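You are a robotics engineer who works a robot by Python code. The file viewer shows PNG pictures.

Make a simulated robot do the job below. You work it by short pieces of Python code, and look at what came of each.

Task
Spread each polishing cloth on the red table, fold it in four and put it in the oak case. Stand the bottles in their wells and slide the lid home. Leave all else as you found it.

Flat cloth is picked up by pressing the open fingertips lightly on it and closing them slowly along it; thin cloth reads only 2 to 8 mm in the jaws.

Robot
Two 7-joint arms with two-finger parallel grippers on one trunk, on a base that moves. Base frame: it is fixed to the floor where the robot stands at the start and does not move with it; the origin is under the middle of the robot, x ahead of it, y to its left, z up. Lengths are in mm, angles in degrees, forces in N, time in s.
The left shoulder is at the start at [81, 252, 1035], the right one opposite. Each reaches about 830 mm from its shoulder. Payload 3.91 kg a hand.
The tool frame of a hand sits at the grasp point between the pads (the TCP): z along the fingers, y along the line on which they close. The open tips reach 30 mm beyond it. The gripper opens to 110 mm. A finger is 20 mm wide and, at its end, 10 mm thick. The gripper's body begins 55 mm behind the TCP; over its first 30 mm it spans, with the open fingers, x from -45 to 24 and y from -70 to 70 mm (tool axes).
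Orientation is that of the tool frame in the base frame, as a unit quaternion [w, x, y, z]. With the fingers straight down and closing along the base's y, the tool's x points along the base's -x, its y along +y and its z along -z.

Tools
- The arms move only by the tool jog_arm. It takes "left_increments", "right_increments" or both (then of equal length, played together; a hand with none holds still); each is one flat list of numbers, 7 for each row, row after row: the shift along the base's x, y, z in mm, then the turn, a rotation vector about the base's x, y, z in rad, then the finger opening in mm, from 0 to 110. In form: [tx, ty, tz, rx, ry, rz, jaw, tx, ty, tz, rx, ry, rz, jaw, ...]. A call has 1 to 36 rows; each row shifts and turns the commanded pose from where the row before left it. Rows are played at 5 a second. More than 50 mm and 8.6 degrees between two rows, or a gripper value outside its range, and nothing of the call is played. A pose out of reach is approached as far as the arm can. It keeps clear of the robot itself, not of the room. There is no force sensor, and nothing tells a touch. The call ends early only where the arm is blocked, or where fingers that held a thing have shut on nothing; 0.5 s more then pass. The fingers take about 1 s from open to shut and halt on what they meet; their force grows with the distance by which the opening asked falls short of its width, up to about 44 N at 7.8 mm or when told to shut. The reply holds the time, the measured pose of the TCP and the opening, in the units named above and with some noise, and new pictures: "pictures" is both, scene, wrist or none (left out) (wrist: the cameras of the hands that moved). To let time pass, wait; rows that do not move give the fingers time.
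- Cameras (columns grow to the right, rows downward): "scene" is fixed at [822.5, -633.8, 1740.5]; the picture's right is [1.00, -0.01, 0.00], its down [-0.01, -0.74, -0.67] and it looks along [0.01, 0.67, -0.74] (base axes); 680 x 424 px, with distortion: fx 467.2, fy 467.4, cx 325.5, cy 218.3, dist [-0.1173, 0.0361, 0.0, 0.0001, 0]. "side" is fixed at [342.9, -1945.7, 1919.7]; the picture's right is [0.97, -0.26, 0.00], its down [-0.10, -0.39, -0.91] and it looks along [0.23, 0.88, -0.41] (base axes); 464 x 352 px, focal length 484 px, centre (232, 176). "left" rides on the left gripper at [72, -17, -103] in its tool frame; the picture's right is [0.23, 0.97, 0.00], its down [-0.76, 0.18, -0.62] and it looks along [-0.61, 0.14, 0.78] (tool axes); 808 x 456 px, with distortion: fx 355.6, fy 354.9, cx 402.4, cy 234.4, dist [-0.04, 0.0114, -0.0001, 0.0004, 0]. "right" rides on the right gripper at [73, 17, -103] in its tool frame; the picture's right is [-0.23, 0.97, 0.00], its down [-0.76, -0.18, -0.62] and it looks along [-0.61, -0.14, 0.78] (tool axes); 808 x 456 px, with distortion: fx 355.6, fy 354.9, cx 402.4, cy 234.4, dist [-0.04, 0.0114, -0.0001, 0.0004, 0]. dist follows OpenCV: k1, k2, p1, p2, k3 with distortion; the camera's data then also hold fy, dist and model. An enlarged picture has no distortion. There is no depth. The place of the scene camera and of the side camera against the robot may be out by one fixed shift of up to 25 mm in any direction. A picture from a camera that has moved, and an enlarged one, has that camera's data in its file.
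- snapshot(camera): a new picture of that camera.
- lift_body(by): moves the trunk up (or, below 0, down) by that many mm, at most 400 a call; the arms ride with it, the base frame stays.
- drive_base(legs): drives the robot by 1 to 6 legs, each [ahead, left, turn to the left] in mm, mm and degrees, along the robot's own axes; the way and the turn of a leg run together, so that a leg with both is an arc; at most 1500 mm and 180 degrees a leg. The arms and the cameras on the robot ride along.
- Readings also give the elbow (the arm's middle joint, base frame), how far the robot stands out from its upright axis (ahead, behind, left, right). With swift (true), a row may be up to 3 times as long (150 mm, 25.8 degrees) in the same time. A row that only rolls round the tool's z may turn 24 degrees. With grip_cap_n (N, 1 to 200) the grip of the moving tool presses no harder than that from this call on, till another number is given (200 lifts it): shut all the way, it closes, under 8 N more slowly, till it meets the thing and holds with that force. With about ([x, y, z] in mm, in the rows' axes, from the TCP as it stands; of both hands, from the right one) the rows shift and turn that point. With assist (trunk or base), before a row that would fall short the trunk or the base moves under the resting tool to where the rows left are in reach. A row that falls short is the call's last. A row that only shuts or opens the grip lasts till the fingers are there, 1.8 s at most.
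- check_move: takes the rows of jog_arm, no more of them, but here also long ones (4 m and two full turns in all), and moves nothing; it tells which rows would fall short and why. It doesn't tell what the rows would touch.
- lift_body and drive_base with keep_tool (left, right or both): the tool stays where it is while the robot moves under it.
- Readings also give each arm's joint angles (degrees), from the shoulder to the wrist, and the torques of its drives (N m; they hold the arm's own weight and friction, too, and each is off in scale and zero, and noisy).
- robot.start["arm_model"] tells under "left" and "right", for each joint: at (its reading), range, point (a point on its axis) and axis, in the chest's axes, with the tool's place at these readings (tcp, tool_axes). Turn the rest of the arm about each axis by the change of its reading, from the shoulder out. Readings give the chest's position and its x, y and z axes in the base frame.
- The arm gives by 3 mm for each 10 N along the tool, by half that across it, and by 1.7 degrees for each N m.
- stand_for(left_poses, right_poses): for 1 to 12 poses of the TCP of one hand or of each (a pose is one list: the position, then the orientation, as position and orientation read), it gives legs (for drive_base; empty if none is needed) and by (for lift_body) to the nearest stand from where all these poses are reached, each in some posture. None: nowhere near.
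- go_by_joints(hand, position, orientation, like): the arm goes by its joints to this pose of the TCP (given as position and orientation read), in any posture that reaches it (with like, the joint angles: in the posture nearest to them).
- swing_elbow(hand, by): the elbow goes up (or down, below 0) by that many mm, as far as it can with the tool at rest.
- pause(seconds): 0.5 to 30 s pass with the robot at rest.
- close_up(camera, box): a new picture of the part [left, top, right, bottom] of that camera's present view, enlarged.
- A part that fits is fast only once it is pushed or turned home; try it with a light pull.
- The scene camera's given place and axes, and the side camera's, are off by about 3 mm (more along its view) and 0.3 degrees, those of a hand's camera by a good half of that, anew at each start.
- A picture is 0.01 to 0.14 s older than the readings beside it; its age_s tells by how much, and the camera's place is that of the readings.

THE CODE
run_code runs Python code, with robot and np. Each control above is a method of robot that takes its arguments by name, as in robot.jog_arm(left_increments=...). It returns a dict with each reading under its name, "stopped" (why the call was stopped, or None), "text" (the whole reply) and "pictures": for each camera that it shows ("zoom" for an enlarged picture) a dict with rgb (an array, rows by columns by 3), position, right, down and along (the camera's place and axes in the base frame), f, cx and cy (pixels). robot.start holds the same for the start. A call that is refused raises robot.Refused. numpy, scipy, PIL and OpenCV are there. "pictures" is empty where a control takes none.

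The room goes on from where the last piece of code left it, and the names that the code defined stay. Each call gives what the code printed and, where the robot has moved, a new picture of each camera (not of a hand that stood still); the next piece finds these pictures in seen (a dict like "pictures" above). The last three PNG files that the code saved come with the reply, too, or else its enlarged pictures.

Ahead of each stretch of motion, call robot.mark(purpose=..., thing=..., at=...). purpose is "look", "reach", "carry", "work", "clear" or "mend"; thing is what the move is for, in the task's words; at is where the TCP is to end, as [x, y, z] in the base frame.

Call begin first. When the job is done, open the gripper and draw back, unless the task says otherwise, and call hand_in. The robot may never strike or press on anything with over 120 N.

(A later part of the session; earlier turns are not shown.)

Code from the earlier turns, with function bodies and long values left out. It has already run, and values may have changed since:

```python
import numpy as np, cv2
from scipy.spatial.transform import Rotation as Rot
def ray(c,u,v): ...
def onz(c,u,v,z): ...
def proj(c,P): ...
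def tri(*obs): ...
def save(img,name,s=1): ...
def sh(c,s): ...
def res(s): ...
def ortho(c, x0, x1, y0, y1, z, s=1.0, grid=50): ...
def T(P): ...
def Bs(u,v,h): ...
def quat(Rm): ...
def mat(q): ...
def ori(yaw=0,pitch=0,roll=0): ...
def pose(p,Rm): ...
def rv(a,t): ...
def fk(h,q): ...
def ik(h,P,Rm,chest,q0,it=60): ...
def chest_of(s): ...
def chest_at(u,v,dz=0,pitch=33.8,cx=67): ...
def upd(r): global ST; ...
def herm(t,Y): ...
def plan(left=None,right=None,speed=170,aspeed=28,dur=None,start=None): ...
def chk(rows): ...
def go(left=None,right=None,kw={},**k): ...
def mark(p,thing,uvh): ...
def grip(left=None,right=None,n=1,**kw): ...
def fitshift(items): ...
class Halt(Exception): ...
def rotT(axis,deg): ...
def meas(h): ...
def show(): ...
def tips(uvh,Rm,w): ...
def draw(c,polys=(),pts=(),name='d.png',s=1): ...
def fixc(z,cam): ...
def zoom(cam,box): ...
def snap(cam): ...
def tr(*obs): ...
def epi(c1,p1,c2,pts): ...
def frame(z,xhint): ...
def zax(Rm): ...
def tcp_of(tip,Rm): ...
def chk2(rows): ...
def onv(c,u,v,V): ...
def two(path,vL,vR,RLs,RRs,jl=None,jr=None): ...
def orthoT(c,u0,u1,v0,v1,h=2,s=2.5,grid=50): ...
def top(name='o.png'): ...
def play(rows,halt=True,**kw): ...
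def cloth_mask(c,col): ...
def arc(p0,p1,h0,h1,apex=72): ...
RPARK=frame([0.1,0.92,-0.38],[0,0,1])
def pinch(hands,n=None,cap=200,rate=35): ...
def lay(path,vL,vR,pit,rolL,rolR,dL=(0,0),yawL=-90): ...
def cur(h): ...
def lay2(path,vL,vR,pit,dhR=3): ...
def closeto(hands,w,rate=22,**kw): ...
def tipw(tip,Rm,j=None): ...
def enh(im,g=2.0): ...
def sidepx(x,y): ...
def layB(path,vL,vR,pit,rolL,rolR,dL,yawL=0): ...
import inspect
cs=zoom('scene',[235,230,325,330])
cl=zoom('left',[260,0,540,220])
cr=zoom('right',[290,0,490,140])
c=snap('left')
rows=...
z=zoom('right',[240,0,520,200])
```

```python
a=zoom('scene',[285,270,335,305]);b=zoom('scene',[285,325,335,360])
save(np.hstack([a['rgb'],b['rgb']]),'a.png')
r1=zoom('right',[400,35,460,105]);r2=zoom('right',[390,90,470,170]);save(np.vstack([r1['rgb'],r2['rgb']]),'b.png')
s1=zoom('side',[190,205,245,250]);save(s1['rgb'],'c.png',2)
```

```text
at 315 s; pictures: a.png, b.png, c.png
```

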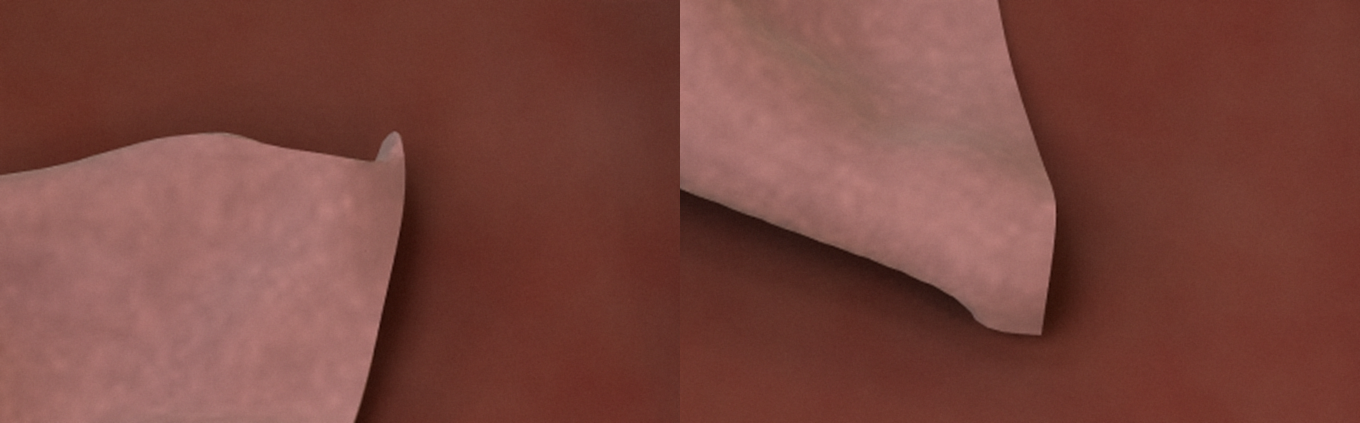

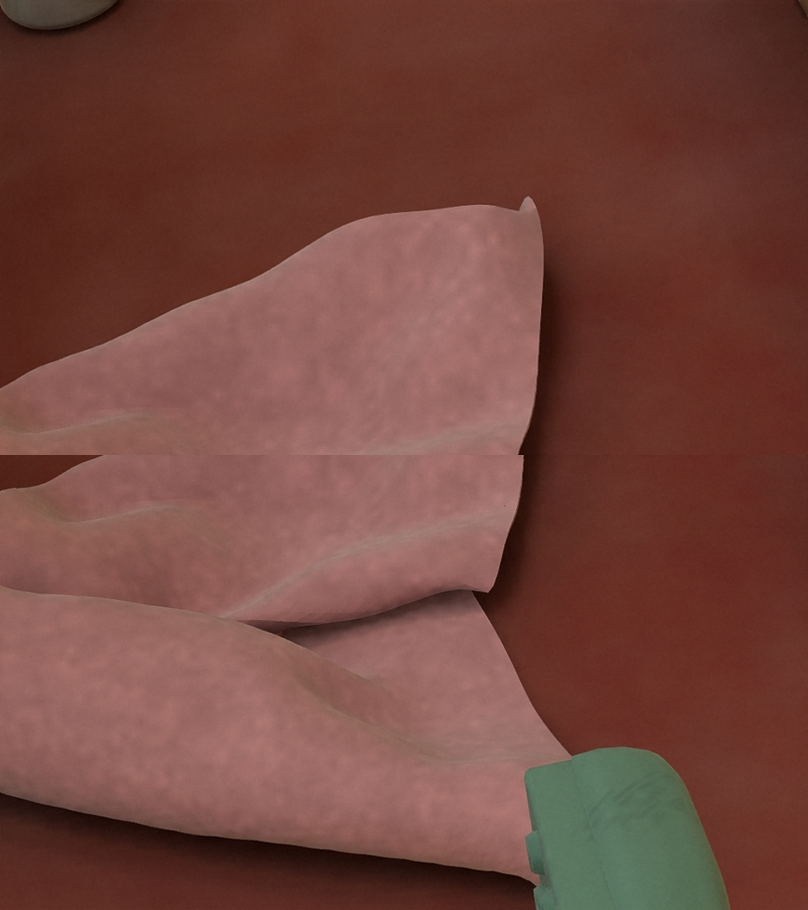

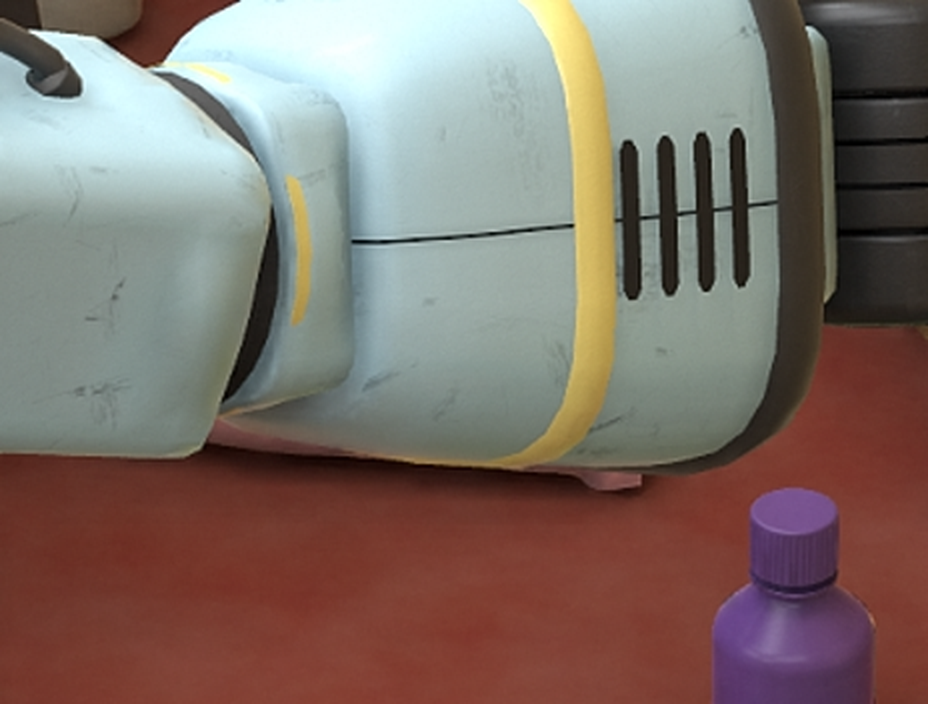

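```python
mark('mend','pink polishing cloth: its two far corners',(235,365,115))
pl=T(cur('left')[0]);Rl=ori(yaw=0,pitch=8)
go(left=[(pl+[0,0,2],Rl,32)],dur=0.7)
Rr=ori(yaw=0,roll=8)
def slerp(A,B,f): return Rot.from_rotvec(f*Rot.from_matrix(B@A.T).as_rotvec()).as_matrix()@A
print(np.degrees(Rot.from_matrix(Rr@RPARK.T).magnitude()),np.degrees(Rot.from_matrix(ori(yaw=-90,roll=8)@RPARK.T).magnitude()))
rows=plan(left=[(pl+[0,3,55],ori(yaw=-3,pitch=6),32),((150,370,150),ori(yaw=-45),32),((235,372,125),ori(yaw=-90),32)],speed=[90,150,150],aspeed=38)
if chk2(rows): play(rows)
show()
c=snap('left');save(c['rgb'],'a.png')
a=top()
```

```text
108.78132113319957 59.967750136977386
18 every row is in reach
left uvh [234.4 371.9 124.9] err [-0.6 -0.1 -0.1] z [0.0, -0.0, -1.0] y [1.0, -0.0, 0.0] w 32.0 q [ 106.   13. -117.   78.   99.  -64.  -27.] elb [ 79.5 607.3 443.3] tq [18.8  0.2  7.4 -2.5 -0.1 -0.1 -0. ]
right uvh [160.5  -0.6 249.9] err [ 0.5 -0.6 -0.1] z [0.1, 0.92, -0.38] y [0.99, -0.11, 0.0] w 42.4 q [ 83.  75. -85.  96. -25.  59. -94.] elb [-145.8 -255.9  403. ] tq [11.6  4.2  8.9  1.8  0.8  0.1 -0.1]
t 321.1 base [286.5, -138.9, 6.5] chest [-272.6  310.1  446.5] [0.97, 0.11, -0.23]
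at 321 s; pictures: scene, left, side, a.png, o.png
```

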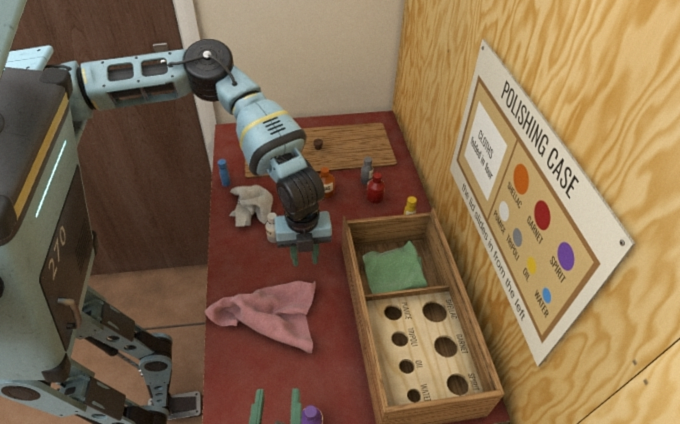

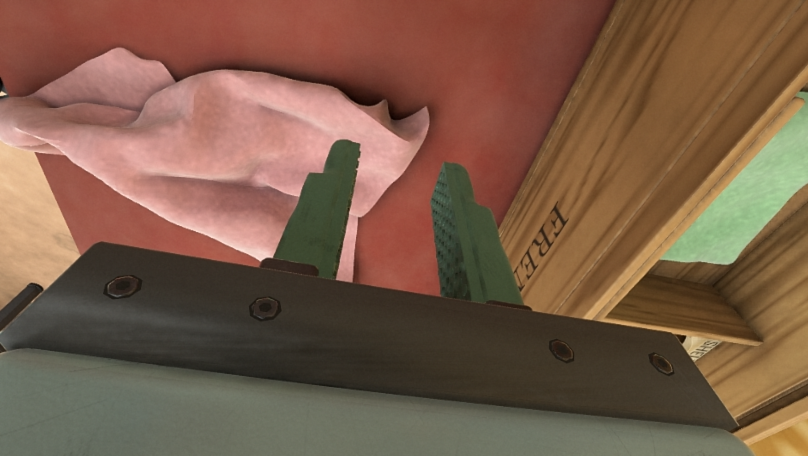

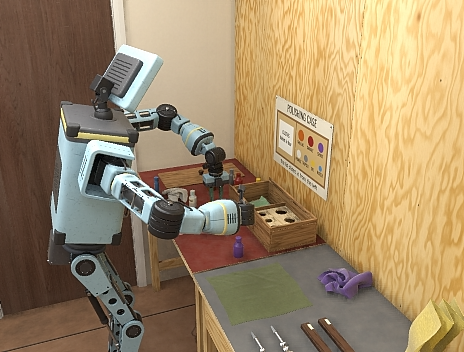

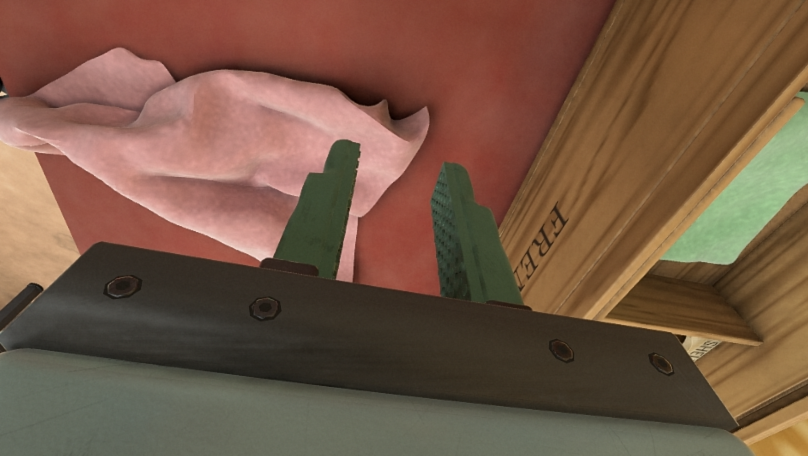

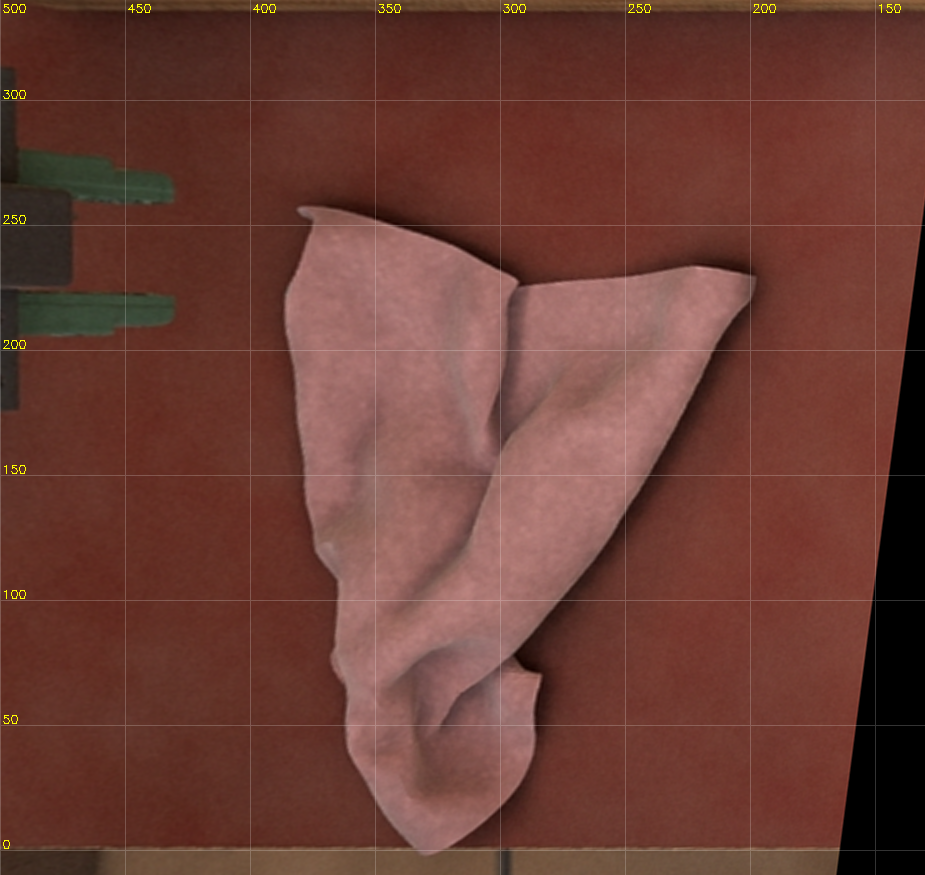

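```python
cl=zoom('left',[280,50,460,170]);save(cl['rgb'],'a.png',1.4)
cs=zoom('scene',[280,265,330,305])
save(np.hstack([orthoT(cl,170,280,320,420,5,5),orthoT(cs,170,280,320,420,5,5)]),'b.png')
```

```text
at 321 s; pictures: a.png, b.png
```

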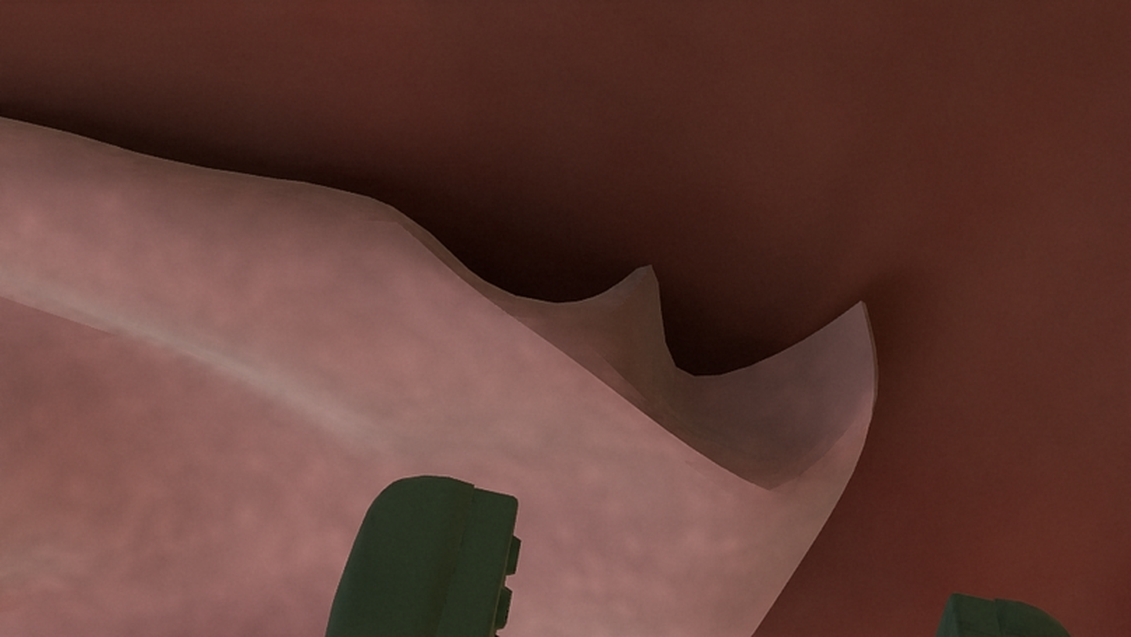

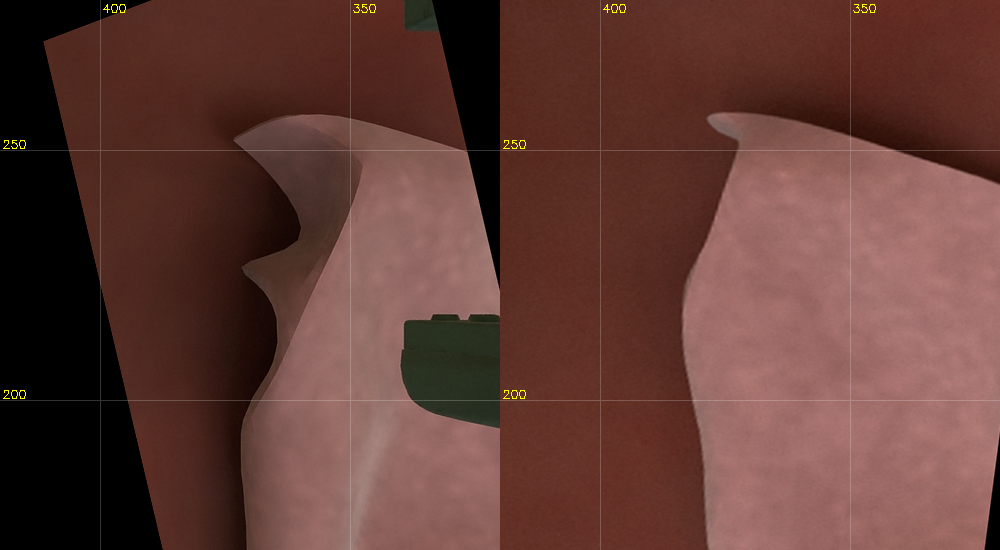

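```python
mark('mend','pink polishing cloth: left far corner',(240,346,32.5))
Ry=ori(yaw=-12)
go(left=[((240,346,68),Ry,32),((240,346,32.5),Ry,32)],speed=[120,45],aspeed=38)
show()
c=zoom('left',[240,40,560,260]);save(c['rgb'],'a.png')
a=zoom('scene',[270,255,340,315]);save(a['rgb'],'b.png')
```

```text
left uvh [240.  346.3  35.1] err [0.  0.3 2.6] z [-0.0, 0.01, -1.0] y [0.21, 0.98, 0.01] w 32.0 q [  97.    2. -124.   62.  102.  -57.   46.] elb [ 77.5 550.  389.1] tq [16.1 -0.6  5.8 -2.  -0.   0.  -0.1]
right uvh [160.   -0.5 250.2] err [-0.  -0.5  0.2] z [0.1, 0.92, -0.38] y [0.99, -0.11, 0.0] w 42.4 q [ 83.  75. -85.  96. -25.  59. -94.] elb [-145.8 -255.9  403. ] tq [11.3  4.1  8.6  1.5  0.8  0.1 -0.1]
t 325.3 base [286.5, -138.9, 6.5] chest [-273.3  310.2  446.6] [0.97, 0.11, -0.23]
at 325 s; pictures: scene, left, side, a.png, b.png
```

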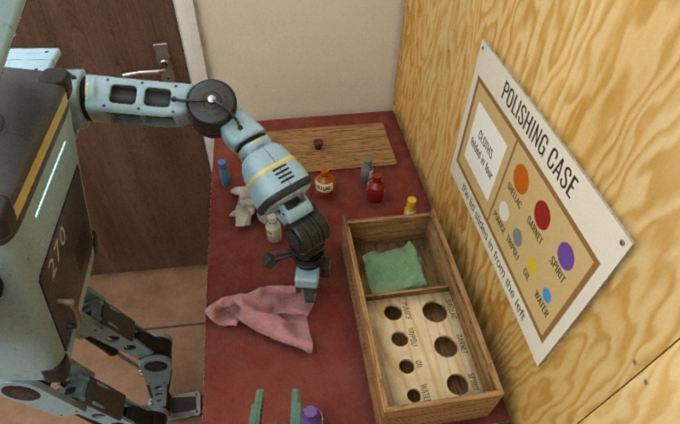

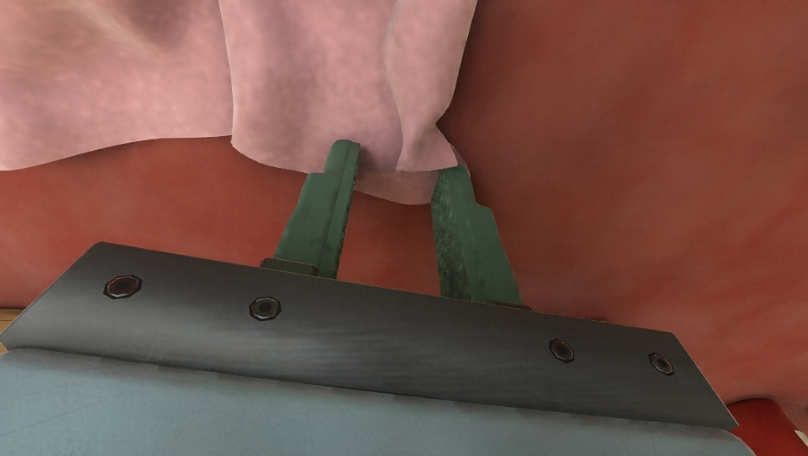

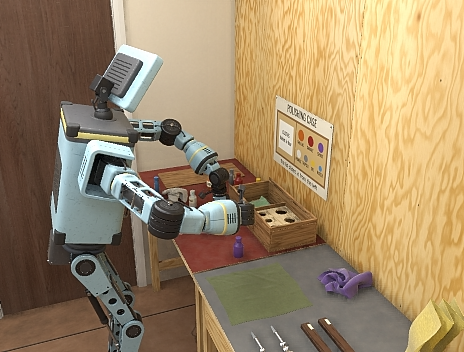

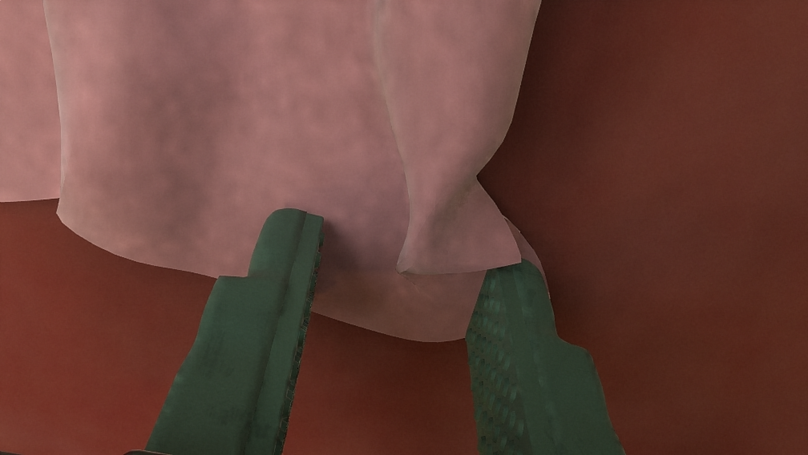

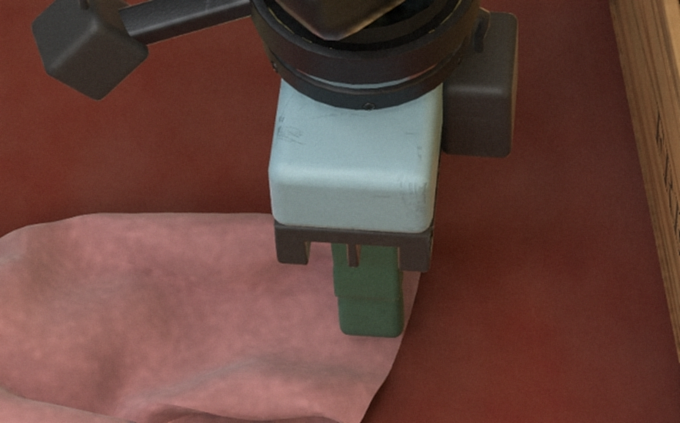

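```python
pinch(['left'],rate=22);show()
mark('mend','pink polishing cloth: right far corner',(215,215,120))
Rr=ori(yaw=0)
rows=plan(left=[((238,360,52),ori(yaw=-10)),((236,385,60),ori(yaw=-5)),((234,408,60),ori(yaw=0))],
          right=[((170,70,235),slerp(RPARK,Rr,0.33),40),((195,160,185),slerp(RPARK,Rr,0.67),36),((215,215,125),Rr,32)],speed=150,aspeed=38)
if chk2(rows): play(rows)
show()
c=snap('right');save(c['rgb'],'a.png')
c=zoom('left',[240,40,560,260]);save(c['rgb'],'b.png')
a=top()
```

```text
left uvh [239.9 346.1  35.1] err [-0.1  0.1  2.5] z [0.01, 0.0, -1.0] y [0.21, 0.98, 0.0] w 2.1 q [  97.    3. -124.   62.  101.  -56.   46.] elb [ 78. 552. 389.] tq [16.  -0.7  5.5 -1.8  0.  -0.1 -0. ]
right uvh [160.2  -0.5 250. ] err [ 0.2 -0.5  0. ] z [0.1, 0.92, -0.38] y [0.99, -0.11, 0.0] w 42.4 q [ 83.  75. -85.  96. -25.  59. -94.] elb [-145.8 -255.9  403. ] tq [11.8  4.6  9.1  1.8  0.8  0.1 -0.1]
t 328.1 base [286.5, -138.9, 6.5] chest [-273.   310.2  446.5] [0.97, 0.11, -0.23]
18 every row is in reach
left uvh [233.5 408.3  60.3] err [-0.5  0.3  0.3] z [0.0, 0.0, -1.0] y [0.0, 1.0, 0.0] w 2.1 q [ 102.   13. -125.   75.   99.  -56.   59.] elb [ 77.2 613.5 418.8] tq [19.3 -0.5  7.5 -2.8  0.  -0.2 -0. ]
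right uvh [215.9 213.9 124.9] err [ 0.9 -1.1 -0.1] z [-0.0, 0.01, -1.0] y [0.0, 1.0, 0.01] w 33.3 q [ 100.   21. -106.   85.  -92.   72. -116.] elb [ 64.1 -37.7 412.1] tq [18.9  0.3  8.4  0.9  0.   0.1 -0.1]
t 332.1 base [286.5, -138.9, 6.5] chest [-272.8  310.1  446.6] [0.97, 0.11, -0.23]
at 332 s; pictures: scene, right, left, side, a.png, b.png, o.png
```

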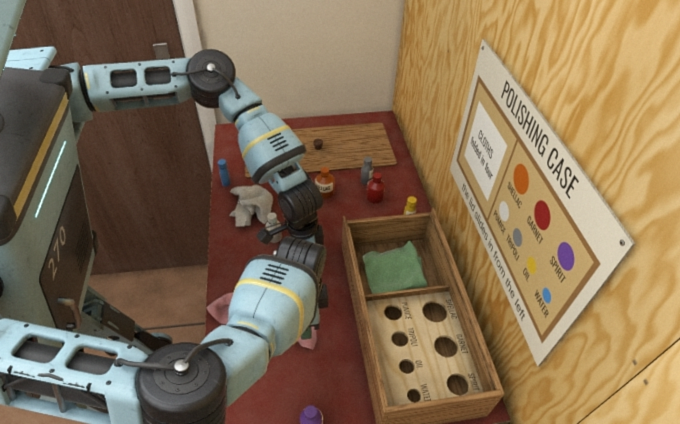

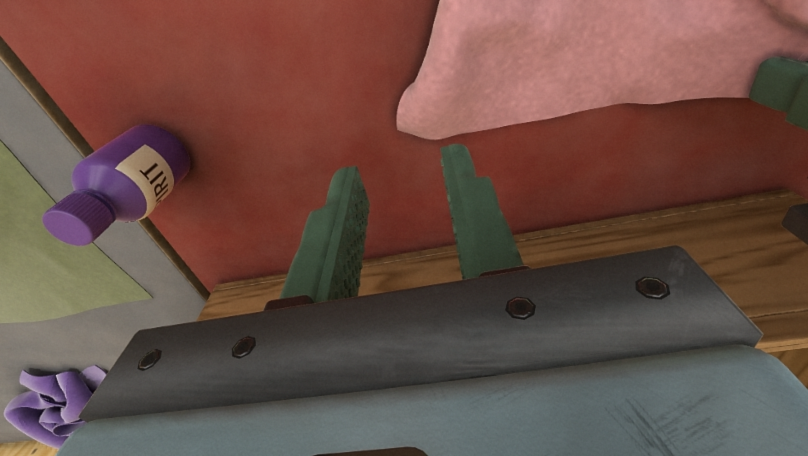

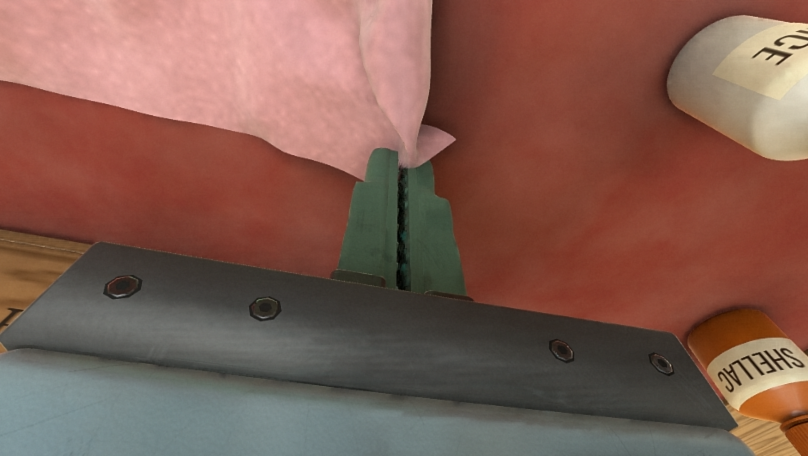

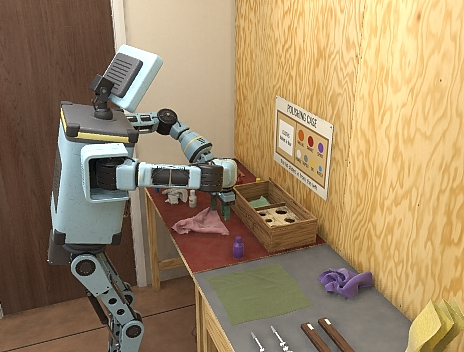

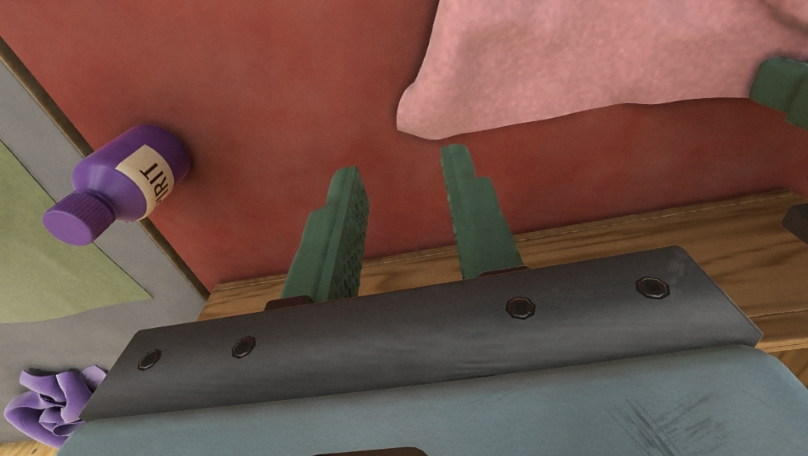

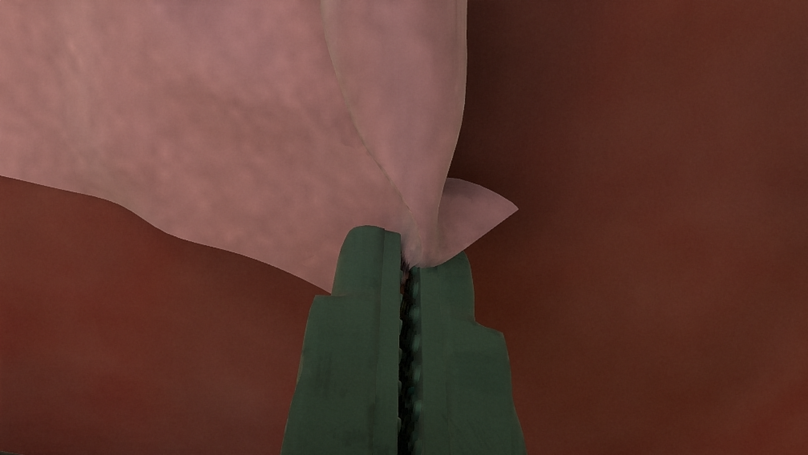

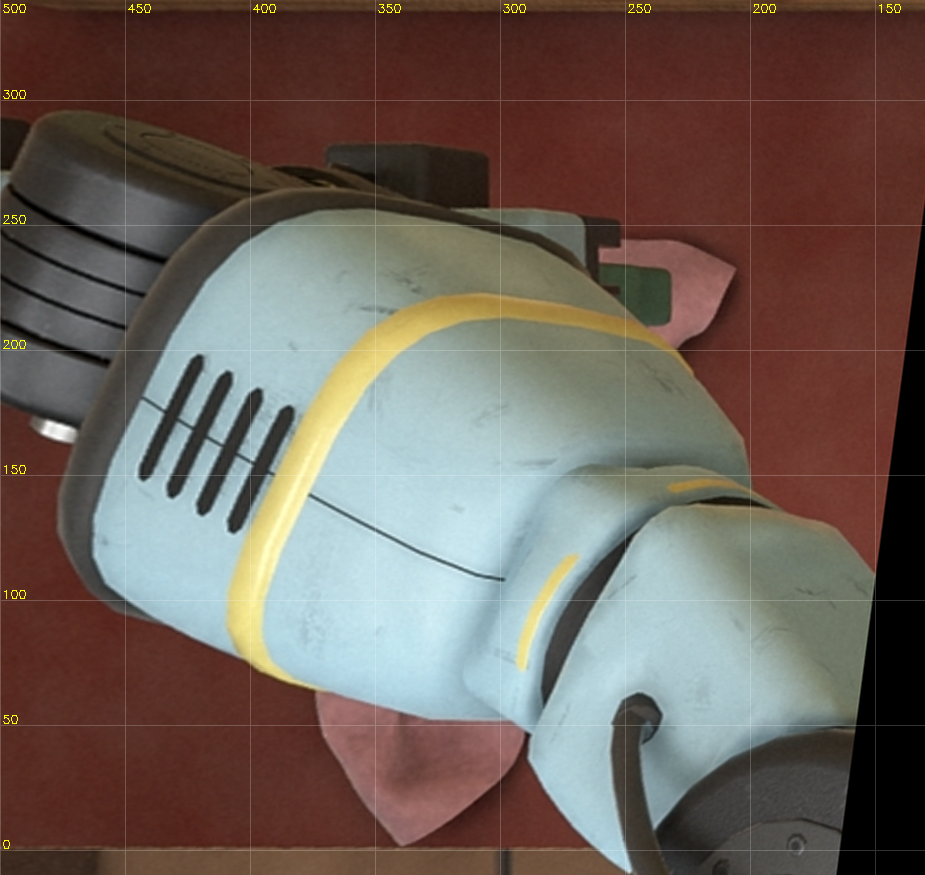

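```python
cr=zoom('right',[360,40,540,160]);save(cr['rgb'],'a.png')
cs=zoom('scene',[290,325,330,360])
save(np.hstack([orthoT(cr,170,280,180,290,5,5),orthoT(cs,170,280,180,290,5,5)]),'b.png')
s1=zoom('side',[200,212,245,245]);save(s1['rgb'],'c.png',2)
```

```text
at 332 s; pictures: a.png, b.png, c.png
```

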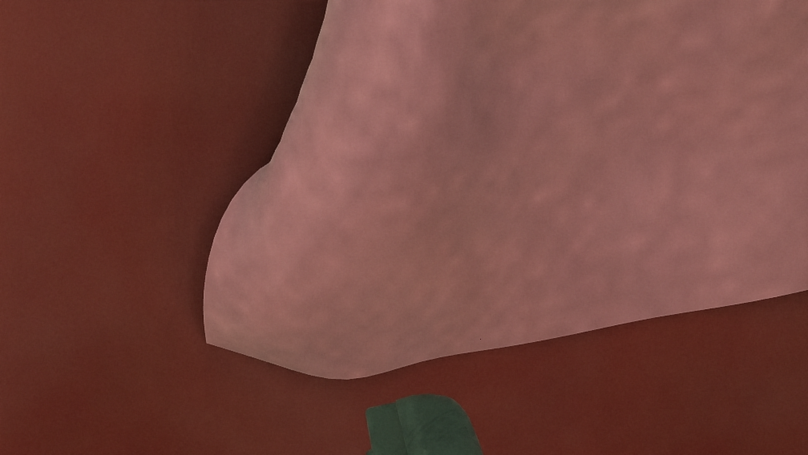

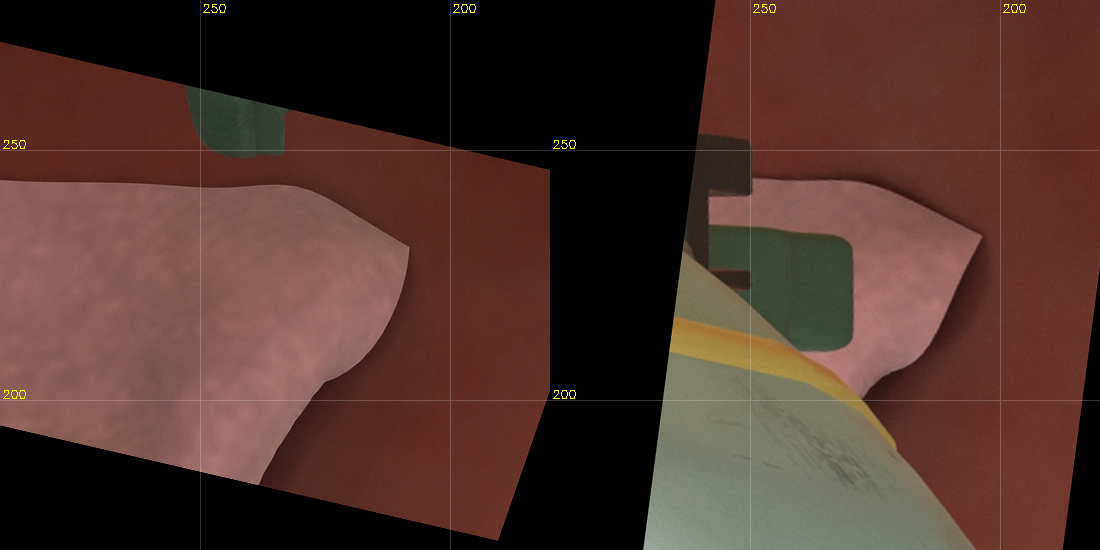

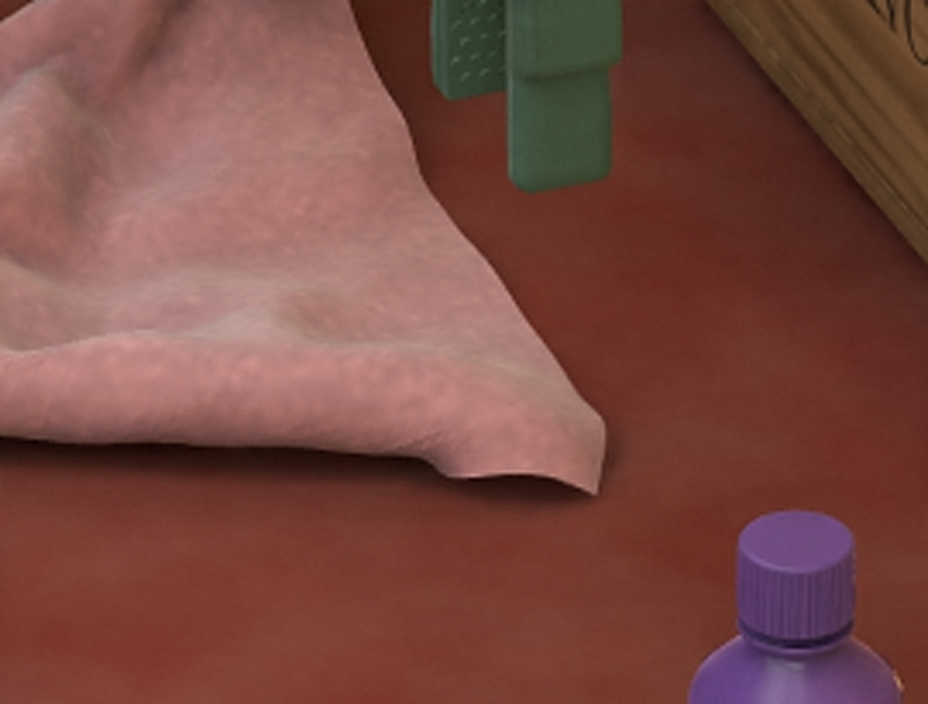

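```python
mark('mend','pink polishing cloth: right far corner',(229,233,35.3))
go(right=[((229,233,62),Rr,29),((229,233,35.3),Rr,29)],left=[((234,401,58),),((234,396,56),)],speed=[120,45])
show()
c=zoom('right',[240,40,560,260]);save(c['rgb'],'a.png')
pinch(['right'],rate=22);show()
c=zoom('right',[240,40,560,260]);save(c['rgb'],'b.png')
```

```text
left uvh [233.1 396.4  56.5] err [-0.9  0.4  0.5] z [0.0, 0.0, -1.0] y [0.0, 1.0, 0.0] w 2.1 q [ 102.   12. -125.   73.   99.  -56.   59.] elb [ 78.2 603.5 414. ] tq [19.3 -0.6  7.6 -3.   0.  -0.2 -0.1]
right uvh [229.7 232.7  38.5] err [ 0.7 -0.3  3.2] z [-0.0, 0.01, -1.0] y [0.0, 1.0, 0.01] w 27.3 q [  90.   14. -108.   70.  -95.   65. -120.] elb [ 64.1   5.7 357.1] tq [16.1  0.6  4.9  0.6 -0.3 -0.1 -0.1]
t 334.6 base [286.5, -138.9, 6.5] chest [-273.6  310.3  446.7] [0.97, 0.11, -0.23]
left uvh [234.  396.7  56.6] err [0.  0.7 0.6] z [0.0, 0.0, -1.0] y [0.0, 1.0, 0.0] w 2.1 q [ 102.   12. -125.   73.   99.  -56.   59.] elb [ 78.2 603.5 414. ] tq [18.9 -0.4  7.2 -2.7 -0.  -0.2 -0.1]
right uvh [230.3 233.1  38.5] err [1.3 0.1 3.2] z [0.0, 0.01, -1.0] y [0.0, 1.0, 0.01] w 1.8 q [  90.   14. -108.   71.  -96.   65. -120.] elb [ 64.1   5.7 357.1] tq [15.7  0.2  5.   0.9 -0.1  0.2 -0.1]
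t 336.7 base [286.5, -138.9, 6.5] chest [-273.3  310.4  446.7] [0.97, 0.11, -0.23]
at 337 s; pictures: scene, right, left, side, a.png, b.png
```

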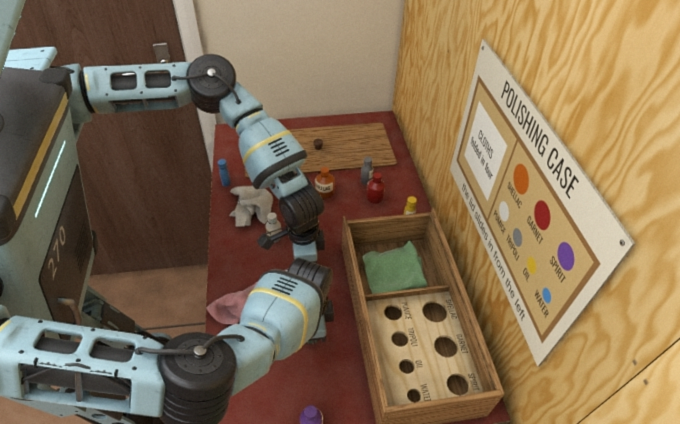

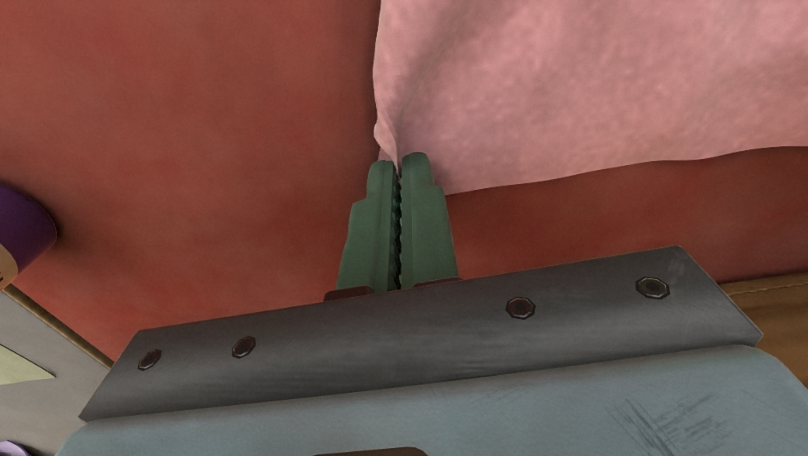

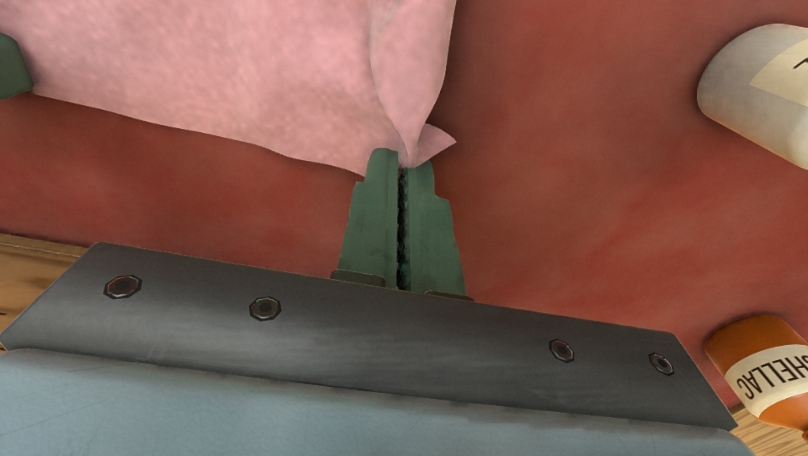

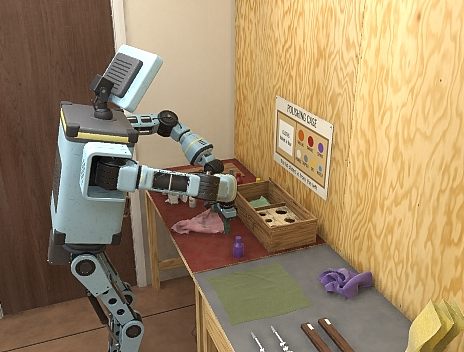

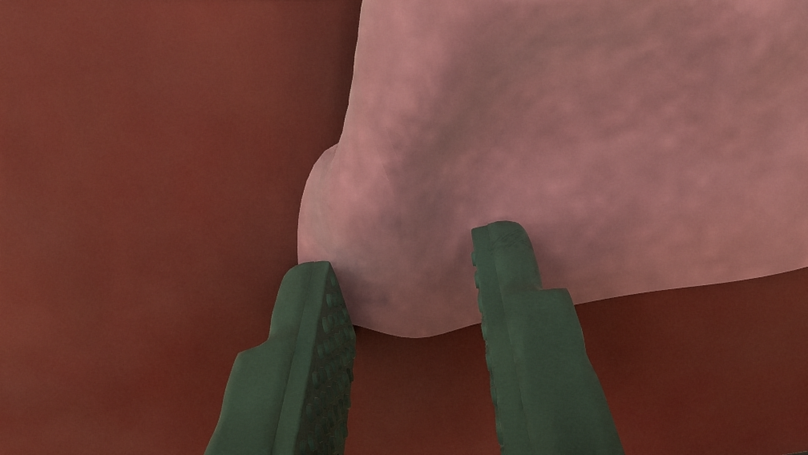

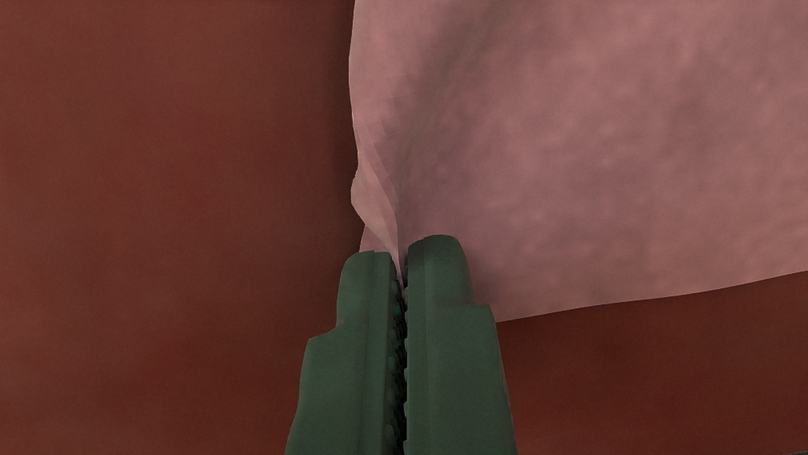

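```python
mark('work','pink polishing cloth: spread it',(-27,390,335))
P=[(228,60,396,232,0,2),(185,190,392,226,-6,8),(80,295,387,219,-12,13),(-35,307,384,215,-16,15)]
rows=plan(left=[tipw((u+3,vl,h+(6 if i==0 else 0)),ori(yaw=0,pitch=p,roll=-r)) for i,(u,h,vl,vr,p,r) in enumerate(P)],
          right=[tipw((u,vr,h+3),ori(yaw=0,pitch=p,roll=r)) for (u,h,vl,vr,p,r) in P],speed=[80,150,150,120])
if chk2(rows): play(rows)
show()
z=zoom('side',[120,130,240,250]); save(z['rgb'],'a.png',1.5)
c=snap('left'); d=snap('right'); save(np.vstack([c['rgb'],d['rgb']]),'c.png')
```

```text
18 every row is in reach
left uvh [-23.6 392.8 335.5] err [0.2 1.1 0.7] z [-0.27, -0.26, -0.93] y [-0.04, 0.97, -0.25] w 2.1 q [ 132.   38. -106.  133.  126.  -63.   84.] elb [ -1.7 743.  571. ] tq [11.6 -1.9  7.2 -3.8  0.2 -0.  -0.1]
right uvh [-27.2 206.6 336.8] err [-0.4 -0.8 -1. ] z [-0.27, 0.26, -0.93] y [0.04, 0.97, 0.26] w 1.8 q [115.  43. -88. 134. -60.  76. -91.] elb [   1.1 -149.7  497.8] tq [12.4 -0.7  7.5 -0.8  0.3 -0.1 -0.1]
t 340.9 base [286.5, -138.9, 6.5] chest [-273.   310.2  447.4] [0.97, 0.11, -0.23]
at 342 s; pictures: scene, right, left, side, a.png, c.png
```

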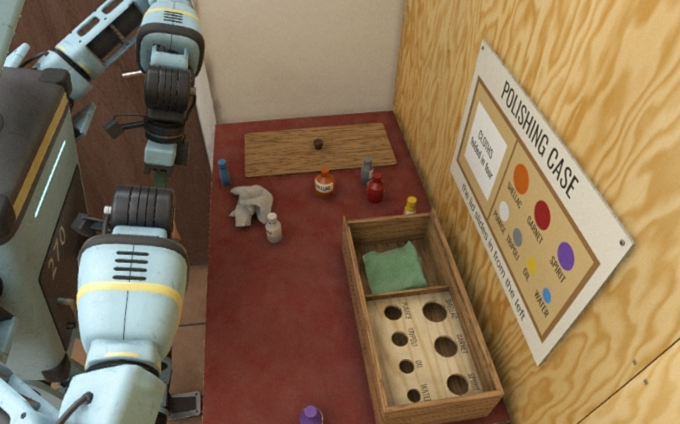

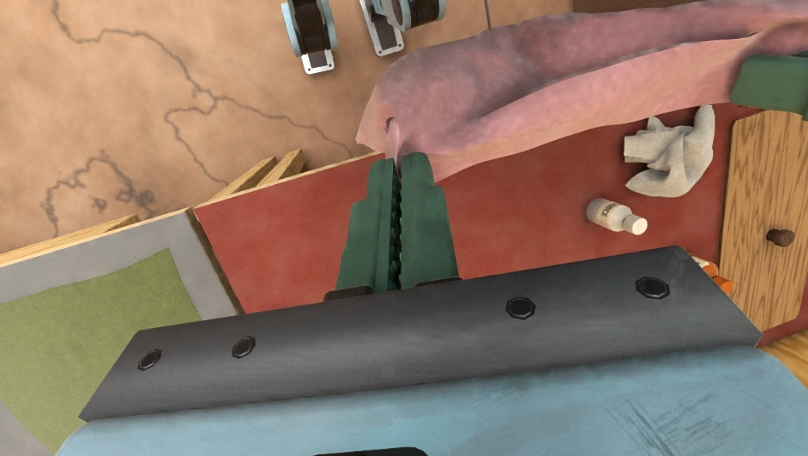

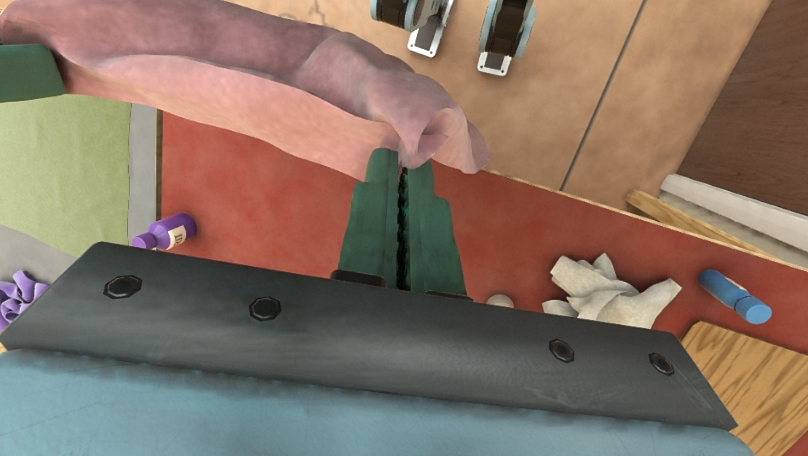

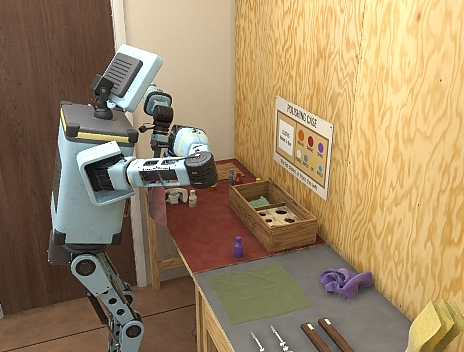

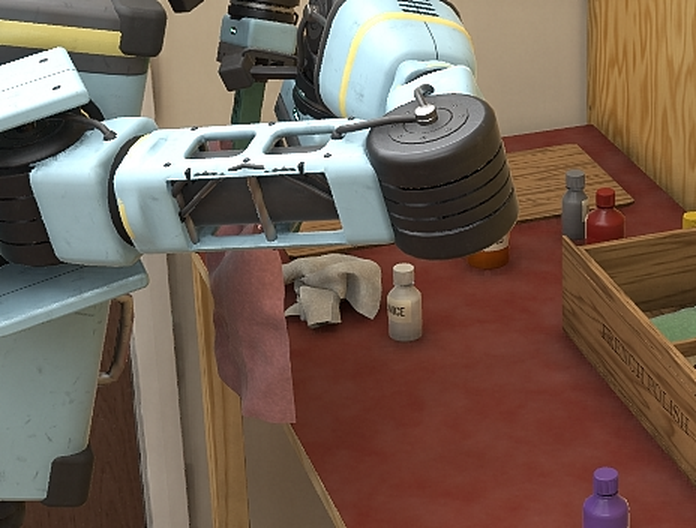

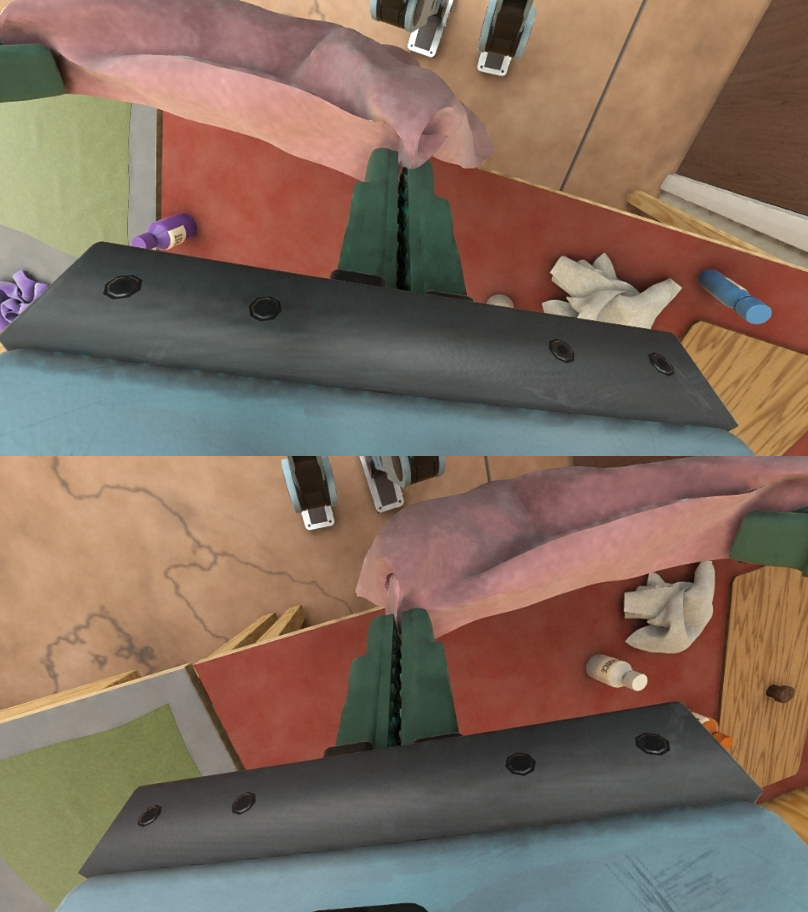

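```python
rows=plan(left=[tipw((-42,386,215),ori(yaw=0,pitch=-10,roll=-3))],right=[tipw((-45,214,218),ori(yaw=0,pitch=-10,roll=3))],speed=90)
if chk2(rows): play(rows)
show()
import time;time.sleep(1.0)
z=zoom('side',[125,160,215,255]); save(z['rgb'],'a.png',1.5)
c=snap('left'); d=snap('right'); save(np.vstack([c['rgb'],d['rgb']]),'c.png')
```

```text
6 every row is in reach
left uvh [-36.9 387.9 245.2] err [-0.1  0.4  0.7] z [-0.17, -0.05, -0.98] y [-0.0, 1.0, -0.05] w 2.1 q [ 130.   24. -117.  136.  108.  -57.   99.] elb [ 35.7 669.  573.1] tq [12.9 -0.6  6.6 -2.3  0.1 -0.1 -0. ]
right uvh [-39.6 211.2 247.5] err [ 0.2 -1.2 -0. ] z [-0.18, 0.06, -0.98] y [0.01, 1.0, 0.06] w 1.8 q [ 112.   33. -100.  138.  -80.   75.  -78.] elb [  36.1 -101.7  482.1] tq [13.4  0.5  7.2  0.6  0.2  0.1 -0.1]
t 344.6 base [286.5, -138.9, 6.5] chest [-272.7  310.2  446.9] [0.97, 0.11, -0.23]
at 345 s; pictures: scene, right, left, side, a.png, c.png
```

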